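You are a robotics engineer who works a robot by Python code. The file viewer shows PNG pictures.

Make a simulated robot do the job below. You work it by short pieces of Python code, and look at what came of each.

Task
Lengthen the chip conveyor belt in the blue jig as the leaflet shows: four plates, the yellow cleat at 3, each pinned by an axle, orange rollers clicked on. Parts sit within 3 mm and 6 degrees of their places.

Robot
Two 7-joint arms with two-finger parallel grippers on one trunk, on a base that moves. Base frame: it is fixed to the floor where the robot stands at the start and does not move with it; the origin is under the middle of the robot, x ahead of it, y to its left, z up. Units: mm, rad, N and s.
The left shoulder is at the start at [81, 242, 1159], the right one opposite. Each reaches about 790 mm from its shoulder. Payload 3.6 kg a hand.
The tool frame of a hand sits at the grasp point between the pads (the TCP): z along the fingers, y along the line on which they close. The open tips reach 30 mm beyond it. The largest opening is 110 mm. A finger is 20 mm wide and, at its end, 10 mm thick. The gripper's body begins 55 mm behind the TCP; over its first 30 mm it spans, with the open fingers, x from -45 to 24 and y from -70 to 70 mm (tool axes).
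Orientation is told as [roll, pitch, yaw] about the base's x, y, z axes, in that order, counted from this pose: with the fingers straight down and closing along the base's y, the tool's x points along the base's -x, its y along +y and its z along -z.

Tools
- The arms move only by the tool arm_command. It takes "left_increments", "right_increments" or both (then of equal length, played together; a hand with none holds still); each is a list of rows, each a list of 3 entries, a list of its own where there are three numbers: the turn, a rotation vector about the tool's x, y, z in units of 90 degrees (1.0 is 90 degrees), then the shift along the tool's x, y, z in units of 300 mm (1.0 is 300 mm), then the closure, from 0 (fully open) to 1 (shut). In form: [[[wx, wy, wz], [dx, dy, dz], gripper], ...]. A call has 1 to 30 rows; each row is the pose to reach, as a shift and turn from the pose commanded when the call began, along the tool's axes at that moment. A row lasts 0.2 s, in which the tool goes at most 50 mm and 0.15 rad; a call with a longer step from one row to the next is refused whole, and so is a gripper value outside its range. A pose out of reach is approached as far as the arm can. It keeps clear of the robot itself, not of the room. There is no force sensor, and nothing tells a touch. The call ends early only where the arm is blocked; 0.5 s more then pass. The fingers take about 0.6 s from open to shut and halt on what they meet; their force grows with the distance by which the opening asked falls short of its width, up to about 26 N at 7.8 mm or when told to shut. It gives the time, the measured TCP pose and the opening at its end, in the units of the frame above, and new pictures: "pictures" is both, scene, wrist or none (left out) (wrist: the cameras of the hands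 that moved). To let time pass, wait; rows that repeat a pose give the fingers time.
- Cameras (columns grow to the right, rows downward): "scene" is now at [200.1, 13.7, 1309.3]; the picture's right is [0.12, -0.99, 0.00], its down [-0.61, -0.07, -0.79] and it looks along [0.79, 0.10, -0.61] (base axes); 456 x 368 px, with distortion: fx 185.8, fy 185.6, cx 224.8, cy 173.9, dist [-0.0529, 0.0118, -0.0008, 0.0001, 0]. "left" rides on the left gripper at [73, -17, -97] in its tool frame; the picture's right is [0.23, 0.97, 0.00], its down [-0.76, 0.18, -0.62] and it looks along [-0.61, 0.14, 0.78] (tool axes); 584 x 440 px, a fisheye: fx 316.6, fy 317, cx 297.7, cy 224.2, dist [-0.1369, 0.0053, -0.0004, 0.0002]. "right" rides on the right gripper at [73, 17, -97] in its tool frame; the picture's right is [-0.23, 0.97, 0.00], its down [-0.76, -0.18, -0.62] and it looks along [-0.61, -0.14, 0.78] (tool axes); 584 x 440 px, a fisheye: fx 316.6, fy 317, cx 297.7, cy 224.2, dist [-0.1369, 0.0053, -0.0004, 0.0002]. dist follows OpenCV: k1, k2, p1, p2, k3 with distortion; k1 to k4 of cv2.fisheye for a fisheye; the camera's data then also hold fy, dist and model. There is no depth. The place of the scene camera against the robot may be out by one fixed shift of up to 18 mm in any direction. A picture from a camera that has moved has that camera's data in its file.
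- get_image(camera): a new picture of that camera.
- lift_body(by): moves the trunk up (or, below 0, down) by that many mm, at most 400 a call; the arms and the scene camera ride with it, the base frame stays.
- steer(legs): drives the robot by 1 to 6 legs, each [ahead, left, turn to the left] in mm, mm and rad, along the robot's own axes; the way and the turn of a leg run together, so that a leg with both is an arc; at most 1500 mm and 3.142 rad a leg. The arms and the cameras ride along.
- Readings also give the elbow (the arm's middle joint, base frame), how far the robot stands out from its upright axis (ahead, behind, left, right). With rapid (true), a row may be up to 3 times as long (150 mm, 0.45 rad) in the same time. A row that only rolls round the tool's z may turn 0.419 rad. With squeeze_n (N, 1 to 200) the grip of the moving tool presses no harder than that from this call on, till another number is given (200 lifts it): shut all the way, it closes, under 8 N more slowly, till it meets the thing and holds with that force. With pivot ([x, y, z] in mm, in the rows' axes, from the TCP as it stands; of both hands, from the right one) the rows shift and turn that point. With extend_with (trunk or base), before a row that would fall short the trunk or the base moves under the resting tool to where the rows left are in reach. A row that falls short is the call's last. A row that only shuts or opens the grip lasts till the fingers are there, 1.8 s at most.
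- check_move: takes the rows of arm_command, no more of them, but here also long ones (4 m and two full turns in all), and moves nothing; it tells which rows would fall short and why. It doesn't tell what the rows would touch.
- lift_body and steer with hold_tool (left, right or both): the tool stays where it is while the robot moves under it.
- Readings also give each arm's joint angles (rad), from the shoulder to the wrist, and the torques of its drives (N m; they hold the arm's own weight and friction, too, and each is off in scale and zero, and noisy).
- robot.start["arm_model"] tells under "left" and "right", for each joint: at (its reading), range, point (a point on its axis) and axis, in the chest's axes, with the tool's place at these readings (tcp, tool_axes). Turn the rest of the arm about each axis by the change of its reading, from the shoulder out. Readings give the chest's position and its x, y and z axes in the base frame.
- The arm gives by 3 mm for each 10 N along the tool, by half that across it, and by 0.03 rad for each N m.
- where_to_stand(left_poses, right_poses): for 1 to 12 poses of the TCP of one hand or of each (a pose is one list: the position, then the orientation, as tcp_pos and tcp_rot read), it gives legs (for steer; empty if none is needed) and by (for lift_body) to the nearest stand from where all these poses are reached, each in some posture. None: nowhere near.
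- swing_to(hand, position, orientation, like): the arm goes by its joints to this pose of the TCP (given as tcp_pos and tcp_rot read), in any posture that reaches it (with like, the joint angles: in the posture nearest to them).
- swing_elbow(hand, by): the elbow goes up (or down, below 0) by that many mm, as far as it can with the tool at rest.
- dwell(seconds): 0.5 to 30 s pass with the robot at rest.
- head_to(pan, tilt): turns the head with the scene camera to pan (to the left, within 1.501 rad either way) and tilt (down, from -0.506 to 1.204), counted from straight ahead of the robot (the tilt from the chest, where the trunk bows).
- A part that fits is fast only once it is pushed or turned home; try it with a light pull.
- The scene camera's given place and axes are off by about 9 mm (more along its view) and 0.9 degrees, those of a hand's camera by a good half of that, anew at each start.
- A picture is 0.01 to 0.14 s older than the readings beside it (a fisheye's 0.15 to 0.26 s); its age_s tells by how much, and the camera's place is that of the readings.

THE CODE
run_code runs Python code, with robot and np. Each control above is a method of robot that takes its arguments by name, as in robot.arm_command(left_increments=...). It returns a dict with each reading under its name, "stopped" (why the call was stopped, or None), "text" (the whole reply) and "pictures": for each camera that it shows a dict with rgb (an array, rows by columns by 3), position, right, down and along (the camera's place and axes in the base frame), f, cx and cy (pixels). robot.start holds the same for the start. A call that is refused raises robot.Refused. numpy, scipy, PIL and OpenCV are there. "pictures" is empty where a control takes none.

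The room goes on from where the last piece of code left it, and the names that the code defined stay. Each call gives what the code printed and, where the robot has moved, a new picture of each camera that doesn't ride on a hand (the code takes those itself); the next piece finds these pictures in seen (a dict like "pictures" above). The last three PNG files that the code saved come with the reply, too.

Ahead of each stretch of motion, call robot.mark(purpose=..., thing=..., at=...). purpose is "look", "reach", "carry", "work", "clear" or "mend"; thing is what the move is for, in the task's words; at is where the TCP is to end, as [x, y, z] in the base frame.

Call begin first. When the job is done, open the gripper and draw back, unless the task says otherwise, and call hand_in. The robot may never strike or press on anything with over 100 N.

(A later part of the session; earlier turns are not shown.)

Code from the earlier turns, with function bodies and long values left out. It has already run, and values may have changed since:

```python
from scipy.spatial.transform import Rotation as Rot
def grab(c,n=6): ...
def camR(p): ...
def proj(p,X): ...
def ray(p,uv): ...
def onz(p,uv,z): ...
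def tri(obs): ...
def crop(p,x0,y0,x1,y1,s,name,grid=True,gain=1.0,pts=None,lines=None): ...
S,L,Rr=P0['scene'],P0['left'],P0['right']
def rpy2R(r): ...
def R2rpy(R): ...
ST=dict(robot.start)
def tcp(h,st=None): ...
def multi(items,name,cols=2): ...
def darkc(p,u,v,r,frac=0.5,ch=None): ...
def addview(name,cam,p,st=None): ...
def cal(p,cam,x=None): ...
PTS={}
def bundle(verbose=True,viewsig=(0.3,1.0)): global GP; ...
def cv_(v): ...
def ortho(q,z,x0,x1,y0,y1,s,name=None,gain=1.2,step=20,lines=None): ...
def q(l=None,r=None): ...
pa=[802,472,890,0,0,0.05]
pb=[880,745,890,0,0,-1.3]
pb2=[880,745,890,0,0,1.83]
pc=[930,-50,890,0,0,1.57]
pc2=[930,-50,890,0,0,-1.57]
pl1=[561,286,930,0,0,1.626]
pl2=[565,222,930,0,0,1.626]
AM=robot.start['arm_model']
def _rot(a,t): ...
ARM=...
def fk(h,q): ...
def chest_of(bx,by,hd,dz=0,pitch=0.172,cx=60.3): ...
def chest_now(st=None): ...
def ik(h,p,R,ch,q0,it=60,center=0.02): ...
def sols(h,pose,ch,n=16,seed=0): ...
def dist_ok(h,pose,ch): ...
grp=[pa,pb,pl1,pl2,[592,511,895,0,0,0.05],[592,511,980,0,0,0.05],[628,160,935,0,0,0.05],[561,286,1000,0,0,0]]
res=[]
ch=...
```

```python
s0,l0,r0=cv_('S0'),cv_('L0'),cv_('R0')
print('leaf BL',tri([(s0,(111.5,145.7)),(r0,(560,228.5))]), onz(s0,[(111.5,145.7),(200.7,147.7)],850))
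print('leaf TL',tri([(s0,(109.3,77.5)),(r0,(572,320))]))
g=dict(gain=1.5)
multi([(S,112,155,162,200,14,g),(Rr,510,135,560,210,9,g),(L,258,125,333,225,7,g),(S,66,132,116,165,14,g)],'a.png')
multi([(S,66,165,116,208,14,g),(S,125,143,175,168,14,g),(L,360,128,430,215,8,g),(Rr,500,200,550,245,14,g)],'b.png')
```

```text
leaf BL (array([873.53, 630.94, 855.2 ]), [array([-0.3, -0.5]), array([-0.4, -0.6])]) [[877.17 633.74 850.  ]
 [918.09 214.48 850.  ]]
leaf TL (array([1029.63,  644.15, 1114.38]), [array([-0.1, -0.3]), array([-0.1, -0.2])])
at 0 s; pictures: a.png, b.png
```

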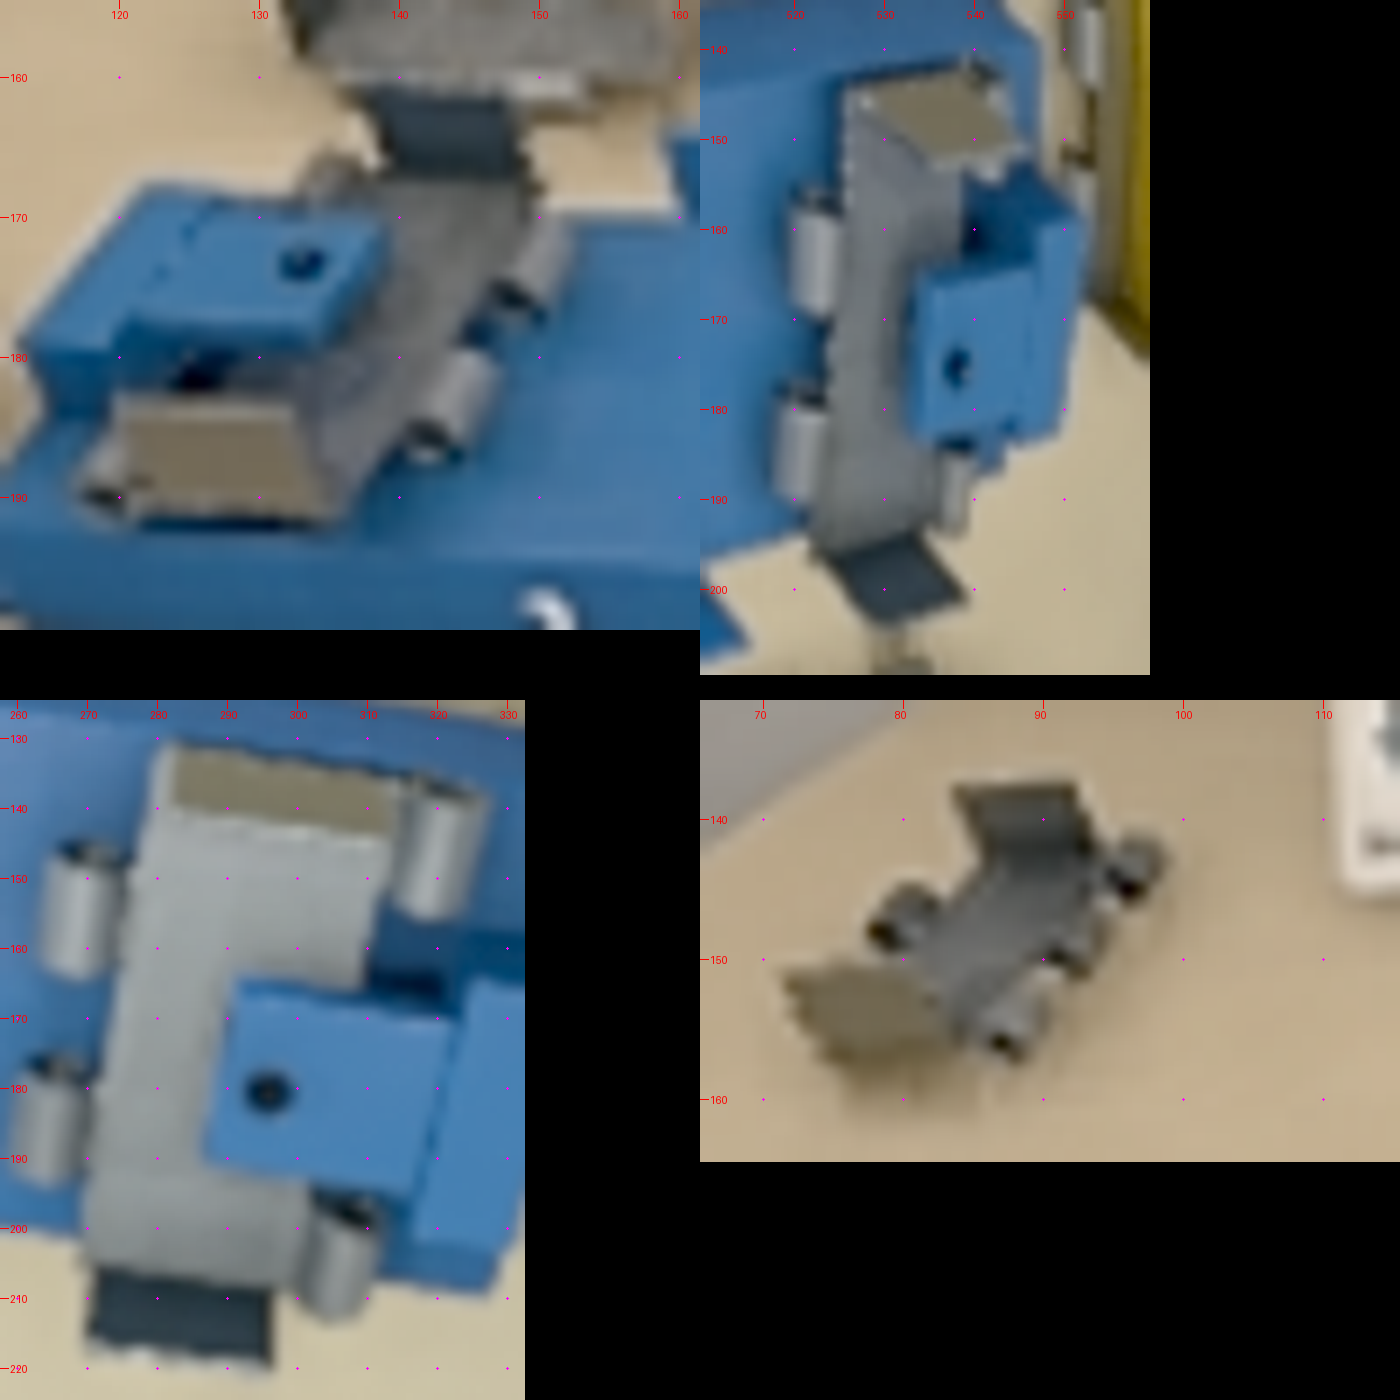

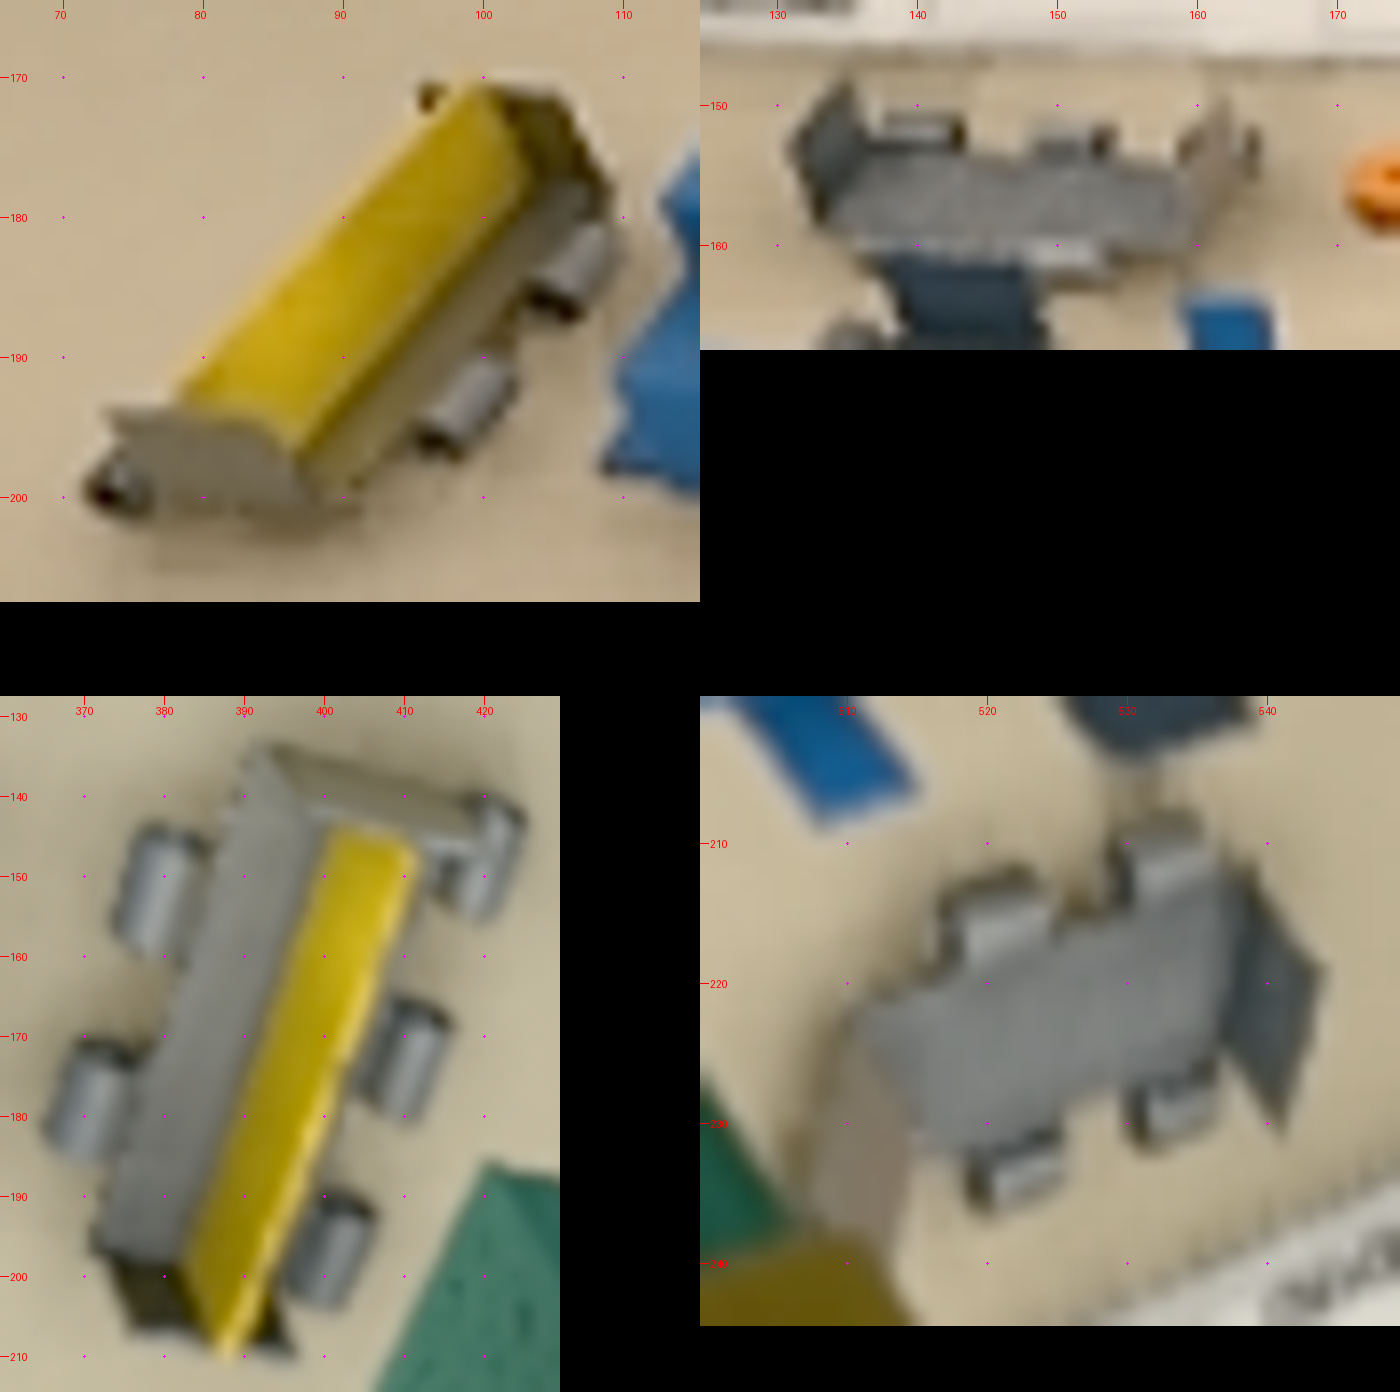

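```python
for n,o in dict(rwl=[(s0,(137.2,160.9)),(l0,(296.3,219.8)),(r0,(539.7,201.2))],rwr=[(s0,(147.5,161)),(l0,(269.8,217.7)),(r0,(529.5,204.5))],
    fwl=[(s0,(119.5,183)),(l0,(313.5,144)),(r0,(545.7,152.5))],fwr=[(s0,(132.5,183)),(l0,(282,141)),(r0,(535,153))],
    tab1l=[(s0,(159,163.7)),(l0,(246.3,210.8)),(r0,(515,206.3))],tab1r=[(s0,(164.8,163.7)),(l0,(232.3,209.3)),(r0,(508,209))],
    paLfar=[(s0,(135,148.3)),(l0,(330.3,274.8)),(r0,(541,230.8))],paLnear=[(s0,(130.5,153)),(l0,(335.3,259)),(r0,(544.2,218.7))],
    cleatB=[(s0,(99.2,170.5)),(l0,(387.8,210))],cleatF=[(s0,(78.3,192.3)),(l0,(410.5,146.5))]).items(): print(n,*tri(o))
print('pb far wing',onz(s0,[(83.4,137.7),(92.2,137.4)],883),'near',onz(s0,[(71.3,151),(80.7,150.5)],883))
def chain(h,poses,ch,q0):
    q=np.array(q0); prev=None; out=[]
    for p in poses:
        p=np.array(p,float)
        if prev is None: q,e,el,m=ik(h,p[:3],rpy2R(p[3:]),ch,q)
        else:
            m=9;e=0
            for s in np.linspace(0,1,12)[1:]:
                x=prev+(p-prev)*s; q,e1,el,m1=ik(h,x[:3],rpy2R(x[3:]),ch,q,it=25); m=min(m,m1); e=max(e,e1)
        prev=p; out.append((q,e,el,m))
    return out
for st in [(230,400,-0.15,0),(240,380,-0.1,0),(240,360,-0.25,100)]:
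    ch=chest_of(*st); print(st)
    hd=st[2]; p0=np.r_[np.array([st[0],st[1],st[3]])+Rot.from_euler('z',hd).apply([475,334,1185]),0,0,hd]
    seq=[p0,[802,472,960,0,0,-3.09],[802,472,895,0,0,-3.09],[802,472,1000,0,0,-3.09],[561,286,1000,0,0,-1.515],[561,286,935,0,0,-1.515],[561,286,1000,0,0,-1.515],[880,745,960,0,0,1.83],[880,745,895,0,0,1.83],[565,222,1000,0,0,-1.515],[565,222,935,0,0,-1.515],[592,511,980,0,0,0.05],[592,511,895,0,0,0.05]]
    for p,o in zip(seq,chain('left',seq,ch,ST['left_joint angles'])): print('  ',np.round(p,1),o[0],round(o[1],1),o[2].round(),round(o[3],2))
```

```text
rwl [671.5  372.59 930.99] [array([-0.2, -0.3]), array([-0.1,  0.1]), array([-0.4, -0.4])]
rwr [673.96 335.97 932.07] [array([-0.1, -0.2]), array([ 0.2, -0.7]), array([-0.2,  0.3])]
fwl [556.23 366.16 931.93] [array([ 0.2, -0.1]), array([-0.6,  1.6]), array([-0. , -1.4])]
fwr [558.86 327.95 932.58] [array([-0.3,  0.4]), array([-0.6,  0.2]), array([0.1, 0.5])]
tab1l [681.39 301.36 918.27] [array([-0.2,  0. ]), array([-0.1,  0. ]), array([-0.1,  0.1])]
tab1r [683.28 280.89 918.7 ] [array([-0.1,  0.1]), array([-0.2,  0.2]), array([0. , 0.1])]
paLfar [815.52 471.1  886.27] [array([-0.1, -0.1]), array([-0.1,  0.1]), array([-0.2, -0.2])]
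paLnear [771.71 465.75 889.89] [array([-0.1,  0.1]), array([-0.3,  0.5]), array([-0. , -0.2])]
cleatB [648.28 515.74 891.06] [array([ 0.2, -0.1]), array([ 0.3, -0.2])]
cleatF [534.19 505.59 894.66] [array([-0.1,  0. ]), array([-0.1,  0.1])]
pb far wing [[876.56 766.43 883.  ]
 [884.83 726.07 883.  ]] near [[762.22 732.69 883.  ]
 [771.38 695.08 883.  ]]
(230, 400, -0.15, 0)
   [ 749.6  659.3 1185.     0.     0.    -0.2] [ 2.47  0.94 -1.9   1.6   2.84 -2.31  1.49] 0.9 [ 538.  837. 1290.] 0.02
   [802.  472.  960.    0.    0.   -3.1] [ 1.67  0.53 -1.5   1.48  2.15 -1.96 -1.35] 0.0 [ 645.  715. 1142.] 0.09
   [802.  472.  895.    0.    0.   -3.1] [ 1.51  0.51 -1.46  1.45  1.97 -1.87 -1.42] 0.0 [ 640.  711. 1098.] 0.73
   [ 802.   472.  1000.     0.     0.    -3.1] [ 1.78  0.53 -1.54  1.47  2.26 -1.99 -1.33] 0.0 [ 645.  715. 1173.] 0.6
   [ 561.   286.  1000.     0.     0.    -1.5] [ 1.93  0.03 -1.63  1.86  2.28 -1.76  1.  ] 0.0 [ 646.  562. 1216.] 0.43
   [561.  286.  935.    0.    0.   -1.5] [ 1.73  0.03 -1.67  1.86  2.08 -1.78  1.03] 0.0 [ 651.  560. 1154.] 0.43
   [ 561.   286.  1000.     0.     0.    -1.5] [ 1.91  0.03 -1.62  1.86  2.28 -1.79  1.02] 0.0 [ 647.  562. 1210.] 0.43
   [880.  745.  960.    0.    0.    1.8] [ 1.78  0.87 -1.69  1.05  2.21 -1.82  2.73] 0.0 [ 598.  811. 1166.] 0.27
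   [880.  745.  895.    0.    0.    1.8] [ 1.58  0.85 -1.53  1.01  2.05 -1.73  2.68] 0.0 [ 600.  805. 1124.] 0.27
   [ 565.   222.  1000.     0.     0.    -1.5] [ 1.85 -0.16 -1.57  1.59  2.28 -1.89  0.99] 0.0 [ 631.  504. 1191.] 0.24
   [565.  222.  935.    0.    0.   -1.5] [ 1.68 -0.16 -1.62  1.59  2.09 -1.85  0.98] 0.1 [ 632.  503. 1139.] 0.24
   [592. 511. 980.   0.   0.   0.] [ 2.02  0.81 -1.83  2.4   2.17 -1.67  2.26] 0.1 [ 602.  796. 1218.] 0.12
   [592. 511. 895.   0.   0.   0.] [ 1.65  0.81 -1.77  2.36  1.86 -1.72  2.3 ] 0.0 [ 607.  796. 1132.] 0.12
(240, 380, -0.1, 0)
   [ 746.   664.9 1185.     0.     0.    -0.1] [ 2.47  0.94 -1.9   1.6   2.84 -2.31  1.49] 0.9 [ 525.  832. 1290.] 0.02
   [802.  472.  960.    0.    0.   -3.1] [ 1.68  0.52 -1.5   1.49  2.15 -1.95 -1.38] 0.0 [ 640.  712. 1143.] 0.09
   [802.  472.  895.    0.    0.   -3.1] [ 1.52  0.5  -1.47  1.46  1.97 -1.87 -1.44] 0.0 [ 635.  708. 1098.] 0.73
   [ 802.   472.  1000.     0.     0.    -3.1] [ 1.79  0.51 -1.54  1.49  2.26 -1.99 -1.36] 0.0 [ 640.  711. 1174.] 0.6
   [ 561.   286.  1000.     0.     0.    -1.5] [ 1.94  0.03 -1.64  1.91  2.28 -1.74  0.99] 0.0 [ 646.  561. 1220.] 0.43
   [561.  286.  935.    0.    0.   -1.5] [ 1.74  0.02 -1.68  1.91  2.08 -1.76  1.02] 0.0 [ 652.  559. 1157.] 0.42
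   [ 561.   286.  1000.     0.     0.    -1.5] [ 1.92  0.03 -1.62  1.91  2.27 -1.77  1.01] 0.0 [ 647.  561. 1214.] 0.42
   [880.  745.  960.    0.    0.    1.8] [ 1.77  0.83 -1.66  1.01  2.2  -1.84  2.7 ] 0.0 [ 596.  798. 1163.] 0.31
   [880.  745.  895.    0.    0.    1.8] [ 1.56  0.8  -1.49  0.97  2.04 -1.75  2.64] 0.0 [ 597.  792. 1120.] 0.31
   [ 565.   222.  1000.     0.     0.    -1.5] [ 1.86 -0.16 -1.57  1.65  2.28 -1.87  0.99] 0.0 [ 634.  503. 1195.] 0.24
   [565.  222.  935.    0.    0.   -1.5] [ 1.69 -0.17 -1.64  1.65  2.09 -1.84  0.98] 0.1 [ 636.  502. 1142.] 0.23
   [592. 511. 980.   0.   0.   0.] [ 2.02  0.82 -1.82  2.41  2.17 -1.68  2.22] 0.1 [ 590.  797. 1216.] 0.1
   [592. 511. 895.   0.   0.   0.] [ 1.64  0.82 -1.76  2.38  1.86 -1.73  2.26] 0.0 [ 595.  797. 1130.] 0.1
(240, 360, -0.25, 100)
   [ 782.9  566.1 1285.     0.     0.    -0.2] [ 2.47  0.94 -1.9   1.6   2.84 -2.31  1.49] 0.9 [ 590.  764. 1390.] 0.02
   [802.  472.  960.    0.    0.   -3.1] [ 1.39  0.79 -1.42  1.65  1.88 -1.79 -1.43] 0.0 [ 646.  714. 1182.] 0.11
   [802.  472.  895.    0.    0.   -3.1] [ 1.2   0.73 -1.34  1.54  1.7  -1.71 -1.53] 0.0 [ 635.  703. 1138.] 0.87
   [ 802.   472.  1000.     0.     0.    -3.1] [ 1.49  0.81 -1.45  1.69  1.99 -1.86 -1.38] 0.0 [ 650.  718. 1206.] 0.83
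   [ 561.   286.  1000.     0.     0.    -1.5] [ 1.67  0.24 -1.75  2.1   1.94 -1.74  1.15] 0.0 [ 687.  543. 1231.] 0.41
   [561.  286.  935.    0.    0.   -1.5] [ 1.42  0.25 -1.74  2.02  1.75 -1.8   1.11] 0.0 [ 672.  551. 1159.] 0.42
   [ 561.   286.  1000.     0.     0.    -1.5] [ 1.65  0.24 -1.73  2.1   1.94 -1.76  1.15] 0.0 [ 687.  544. 1227.] 0.41
   [880.  745.  960.    0.    0.    1.8] [ 1.41  1.08 -1.42  1.1   1.99 -1.64  2.58] 0.0 [ 600.  788. 1208.] 0.32
   [880.  745.  895.    0.    0.    1.8] [ 1.18  0.98 -1.2   0.96  1.84 -1.56  2.48] 0.0 [ 603.  769. 1165.] 0.43
   [ 565.   222.  1000.     0.     0.    -1.5] [ 1.6   0.06 -1.67  1.86  1.98 -1.82  1.12] 0.0 [ 674.  489. 1213.] 0.45
   [565.  222.  935.    0.    0.   -1.5] [ 1.41  0.07 -1.7   1.79  1.78 -1.82  1.06] 0.0 [ 660.  494. 1154.] 0.46
   [592. 511. 980.   0.   0.   0.] [ 1.42  1.13 -1.63  2.49  1.75 -1.78  2.26] 12.7 [ 590.  798. 1207.] 0.02
   [592. 511. 895.   0.   0.   0.] [ 0.93  1.06 -1.4   2.35  1.45 -1.75  2.14] 5.9 [ 562.  794. 1135.] 0.02
at 0 s; pictures: none, as the robot has not moved
```

```python
from scipy.ndimage import gaussian_filter1d
def upd(r):
    for k,v in r.items():
        if k not in ('pictures',): ST[k]=v
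    if r.get('stopped'): print('STOPPED:',r['stopped'])
    return r
def show(hs=('left','right')):
    for h in hs: print(h,np.array(ST[h+'_tcp_pos']),np.round(ST[h+'_tcp_rot'],3).tolist(),'w',ST[h+'_grip_width'],'q',np.array(ST[h+'_joint angles']),'el',ST[h+'_elbow'])
    print('t',ST['time_s'],'base',ST['robot x, y, heading'],'chest',ST['chest position'])
def leg_to(x,y,hd):
    bx,by,bh=ST['robot x, y, heading']; d=Rot.from_euler('z',-bh).apply([x-bx,y-by,0]); th=hd-bh
    d=Rot.from_euler('z',-th/2).apply(d)/np.sinc(th/2/np.pi)
    return [float(d[0]),float(d[1]),float(th)]
robot.mark(purpose='reach',thing='first grey plate',at=[750,660,1185])
r=upd(robot.steer(legs=[leg_to(230,400,-0.15)]))
print(r['text'])
```

```text
time_s: 3.3
left_tcp_pos: [750.9, 652.6, 1184.8]
left_tcp_rot: [0.0, 0.0, -0.145]
left_grip_width: 110.2
left_joint angles: [2.428, 0.949, -1.833, 1.597, 2.861, -2.367, 1.543]
left_joint torques: [11.9, -5.65, 6.09, -2.32, -0.06, 0.07, 0.27]
left_elbow: [542.7, 830.8, 1281.3]
right_tcp_pos: [620.8, 269.7, 1193.7]
right_tcp_rot: [0.0, 0.001, -0.146]
right_grip_width: 109.7
right_joint angles: [2.381, 0.405, -1.609, 1.735, -1.656, 2.072, -2.489]
right_joint torques: [12.3, 1.2, 6.12, -3.16, 0.02, -0.14, -0.07]
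right_elbow: [499.8, 13.2, 1335.6]
trunk travel left (down, up): [-275.0, 488.0]
robot x, y, heading: [227.6, 392.0, -0.14]
stands out: [528.0, 282.0, 550.0, 396.0]
chest position: [289.7, 383.5, 1161.2]
chest axes: [[0.9749, -0.1429, -0.171], [0.1451, 0.9894, 0.0003], [0.1691, -0.0251, 0.9853]]
head pan, tilt: [0.122, 0.658]
at 3 s; pictures: scene
```

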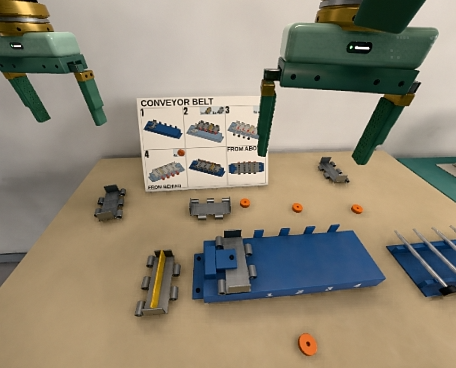

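```python
S1,L1,R1=grab('scene',4),grab('left',8),grab('right',8)
addview('S1','scene',S1);addview('L1','left',L1);addview('R1','right',R1)
for h,p in (('left',L1),('right',R1)):
    t,R=tcp(h); print(h,(p['position']-t)@R, (camR(p)@R).round(4).tolist())
crop(S1,132,92,275,195,9,'a.png',grid=False)
def pp(v): 
    q=cv_(v); return [u for u in proj(q,np.array(list(PTS.values())))]
crop(S1,80,145,456,368,4,'b.png',pts=pp('S1'))
multi([(L1,0,0,584,320,2,dict(pts=pp('L1'),gain=1.2)),(R1,0,0,584,320,2,dict(pts=pp('R1'),gain=1.2))],'c.png',cols=1)
```

```text
left [ 71.94 -17.38 -98.6 ] [[0.2273, 0.9738, -0.0005], [-0.7623, 0.1776, -0.6223], [-0.606, 0.1417, 0.7828]]
right [ 70.44  16.44 -98.03] [[-0.2269, 0.9739, -0.0003], [-0.7621, -0.1778, -0.6226], [-0.6063, -0.141, 0.7826]]
at 3 s; pictures: a.png, b.png, c.png
```

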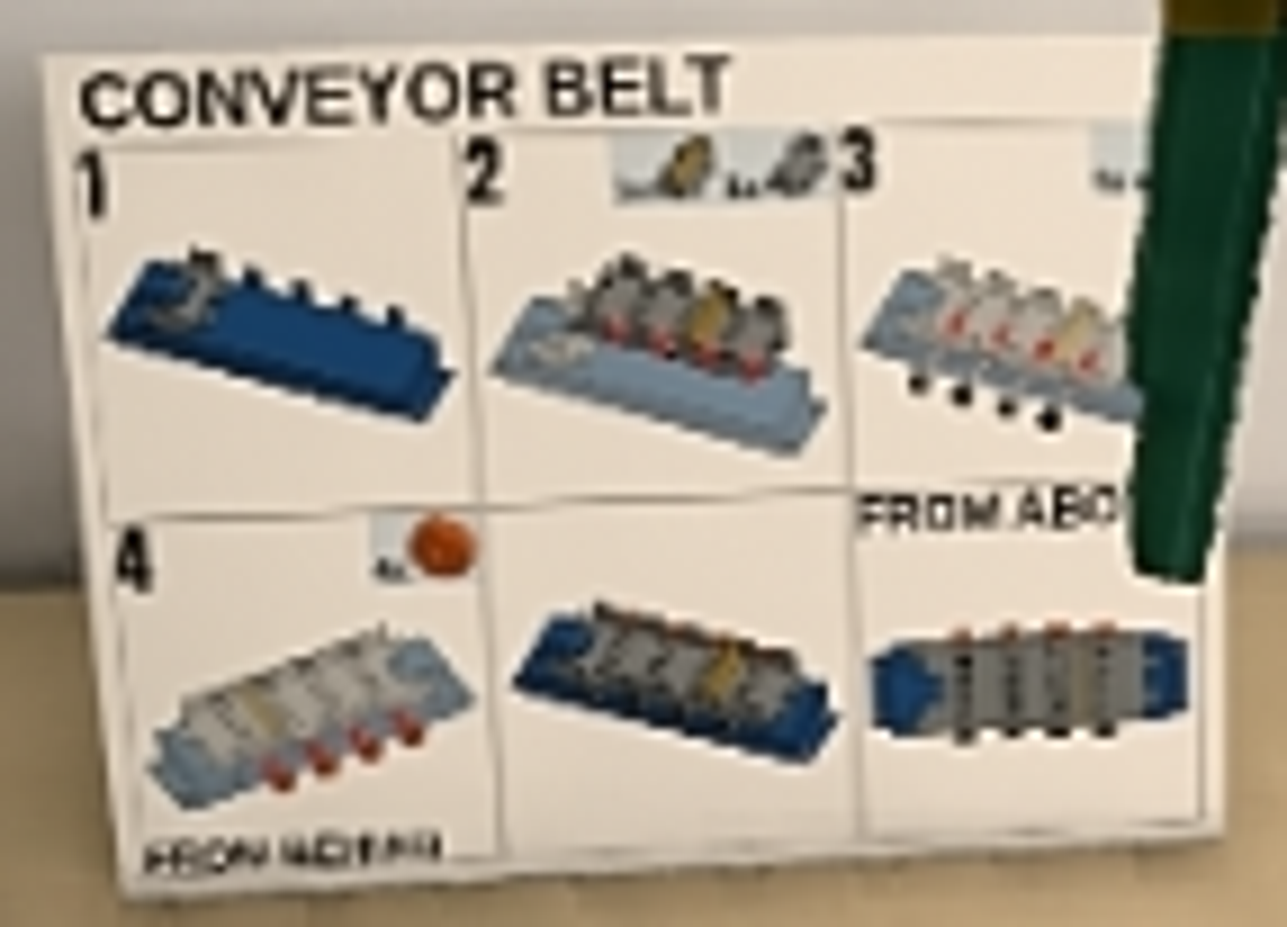

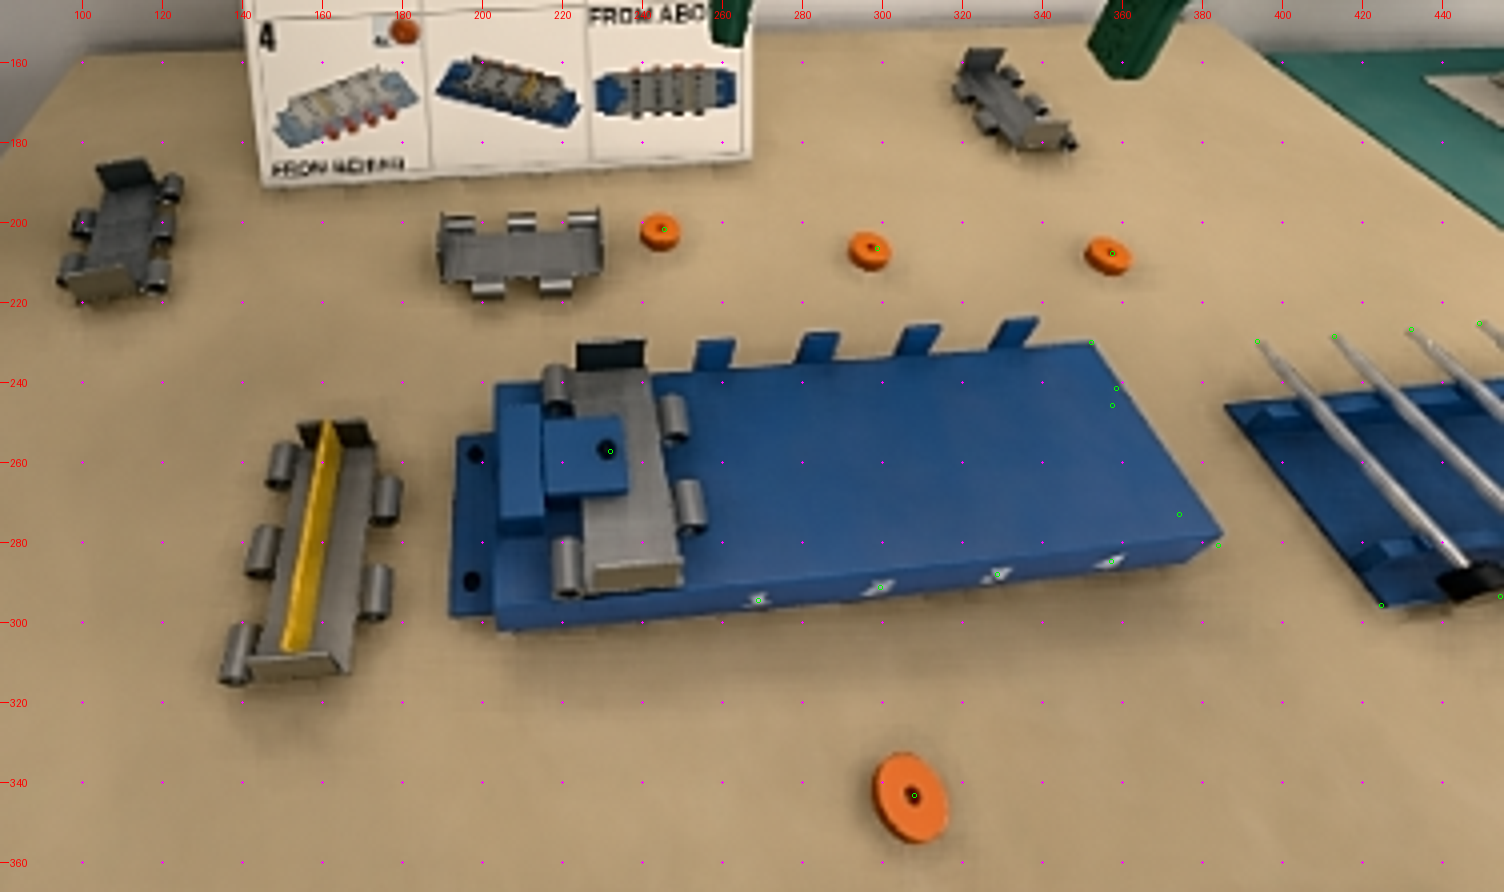

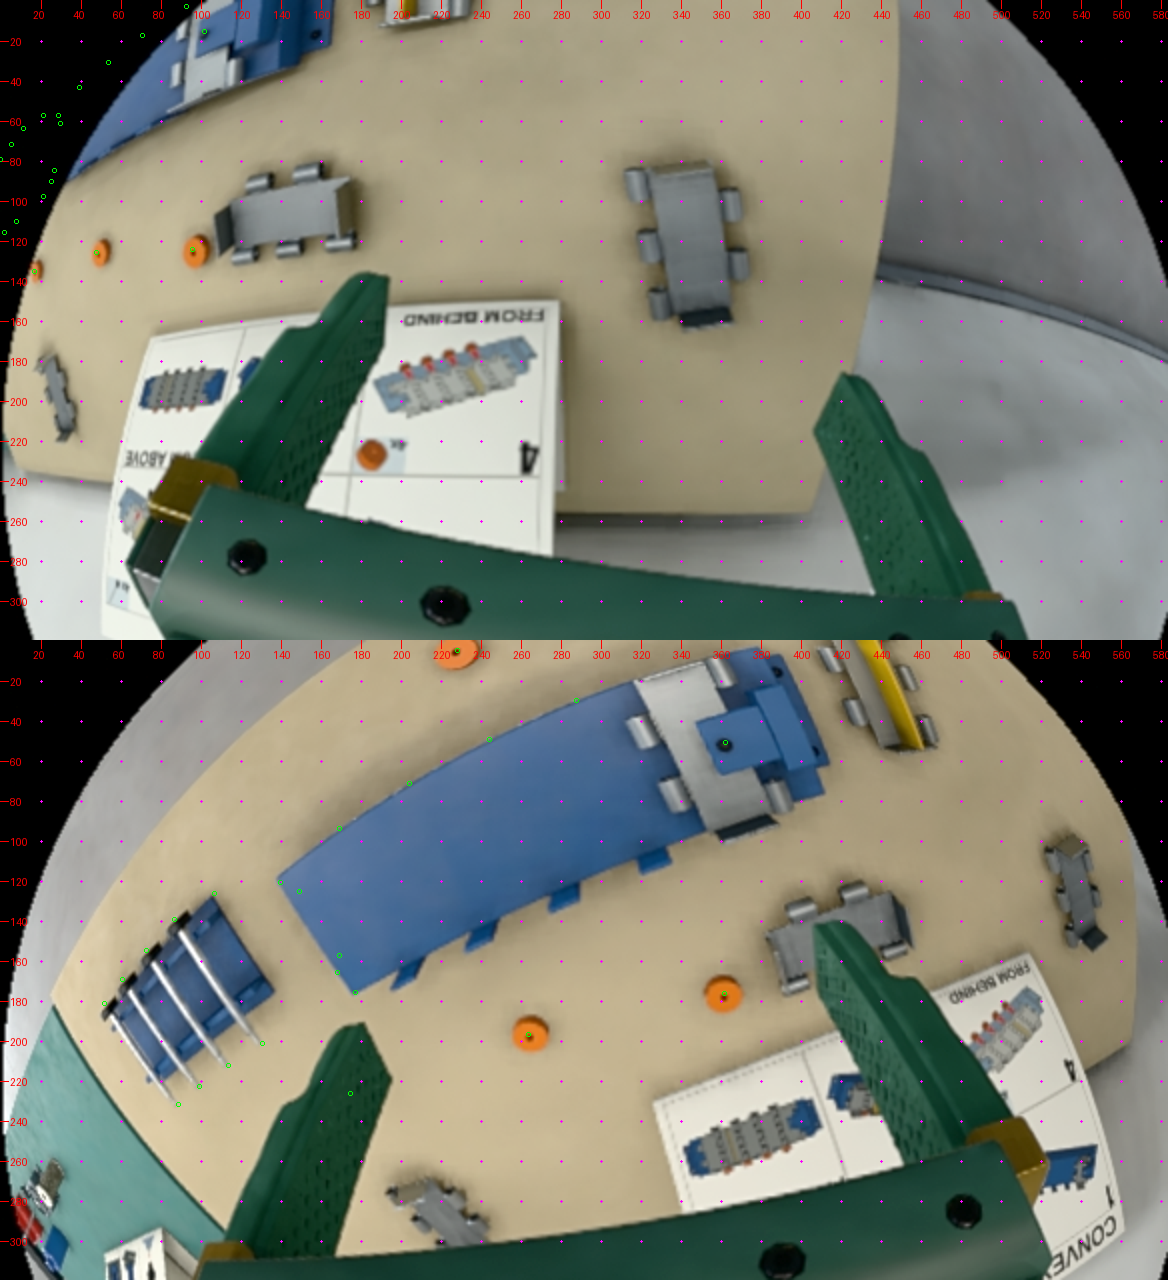

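```python
g=dict(gain=1.4)
crop(S1,180,190,290,305,11,'a.png',**g)
crop(R1,300,0,470,190,7,'b.png',**g)
multi([(L1,85,70,190,140,7,g),(L1,300,72,385,170,6,g),(S1,310,150,355,188,14,g),(L1,170,155,280,245,6,g)],'c.png')
```

```text
at 3 s; pictures: a.png, b.png, c.png
```

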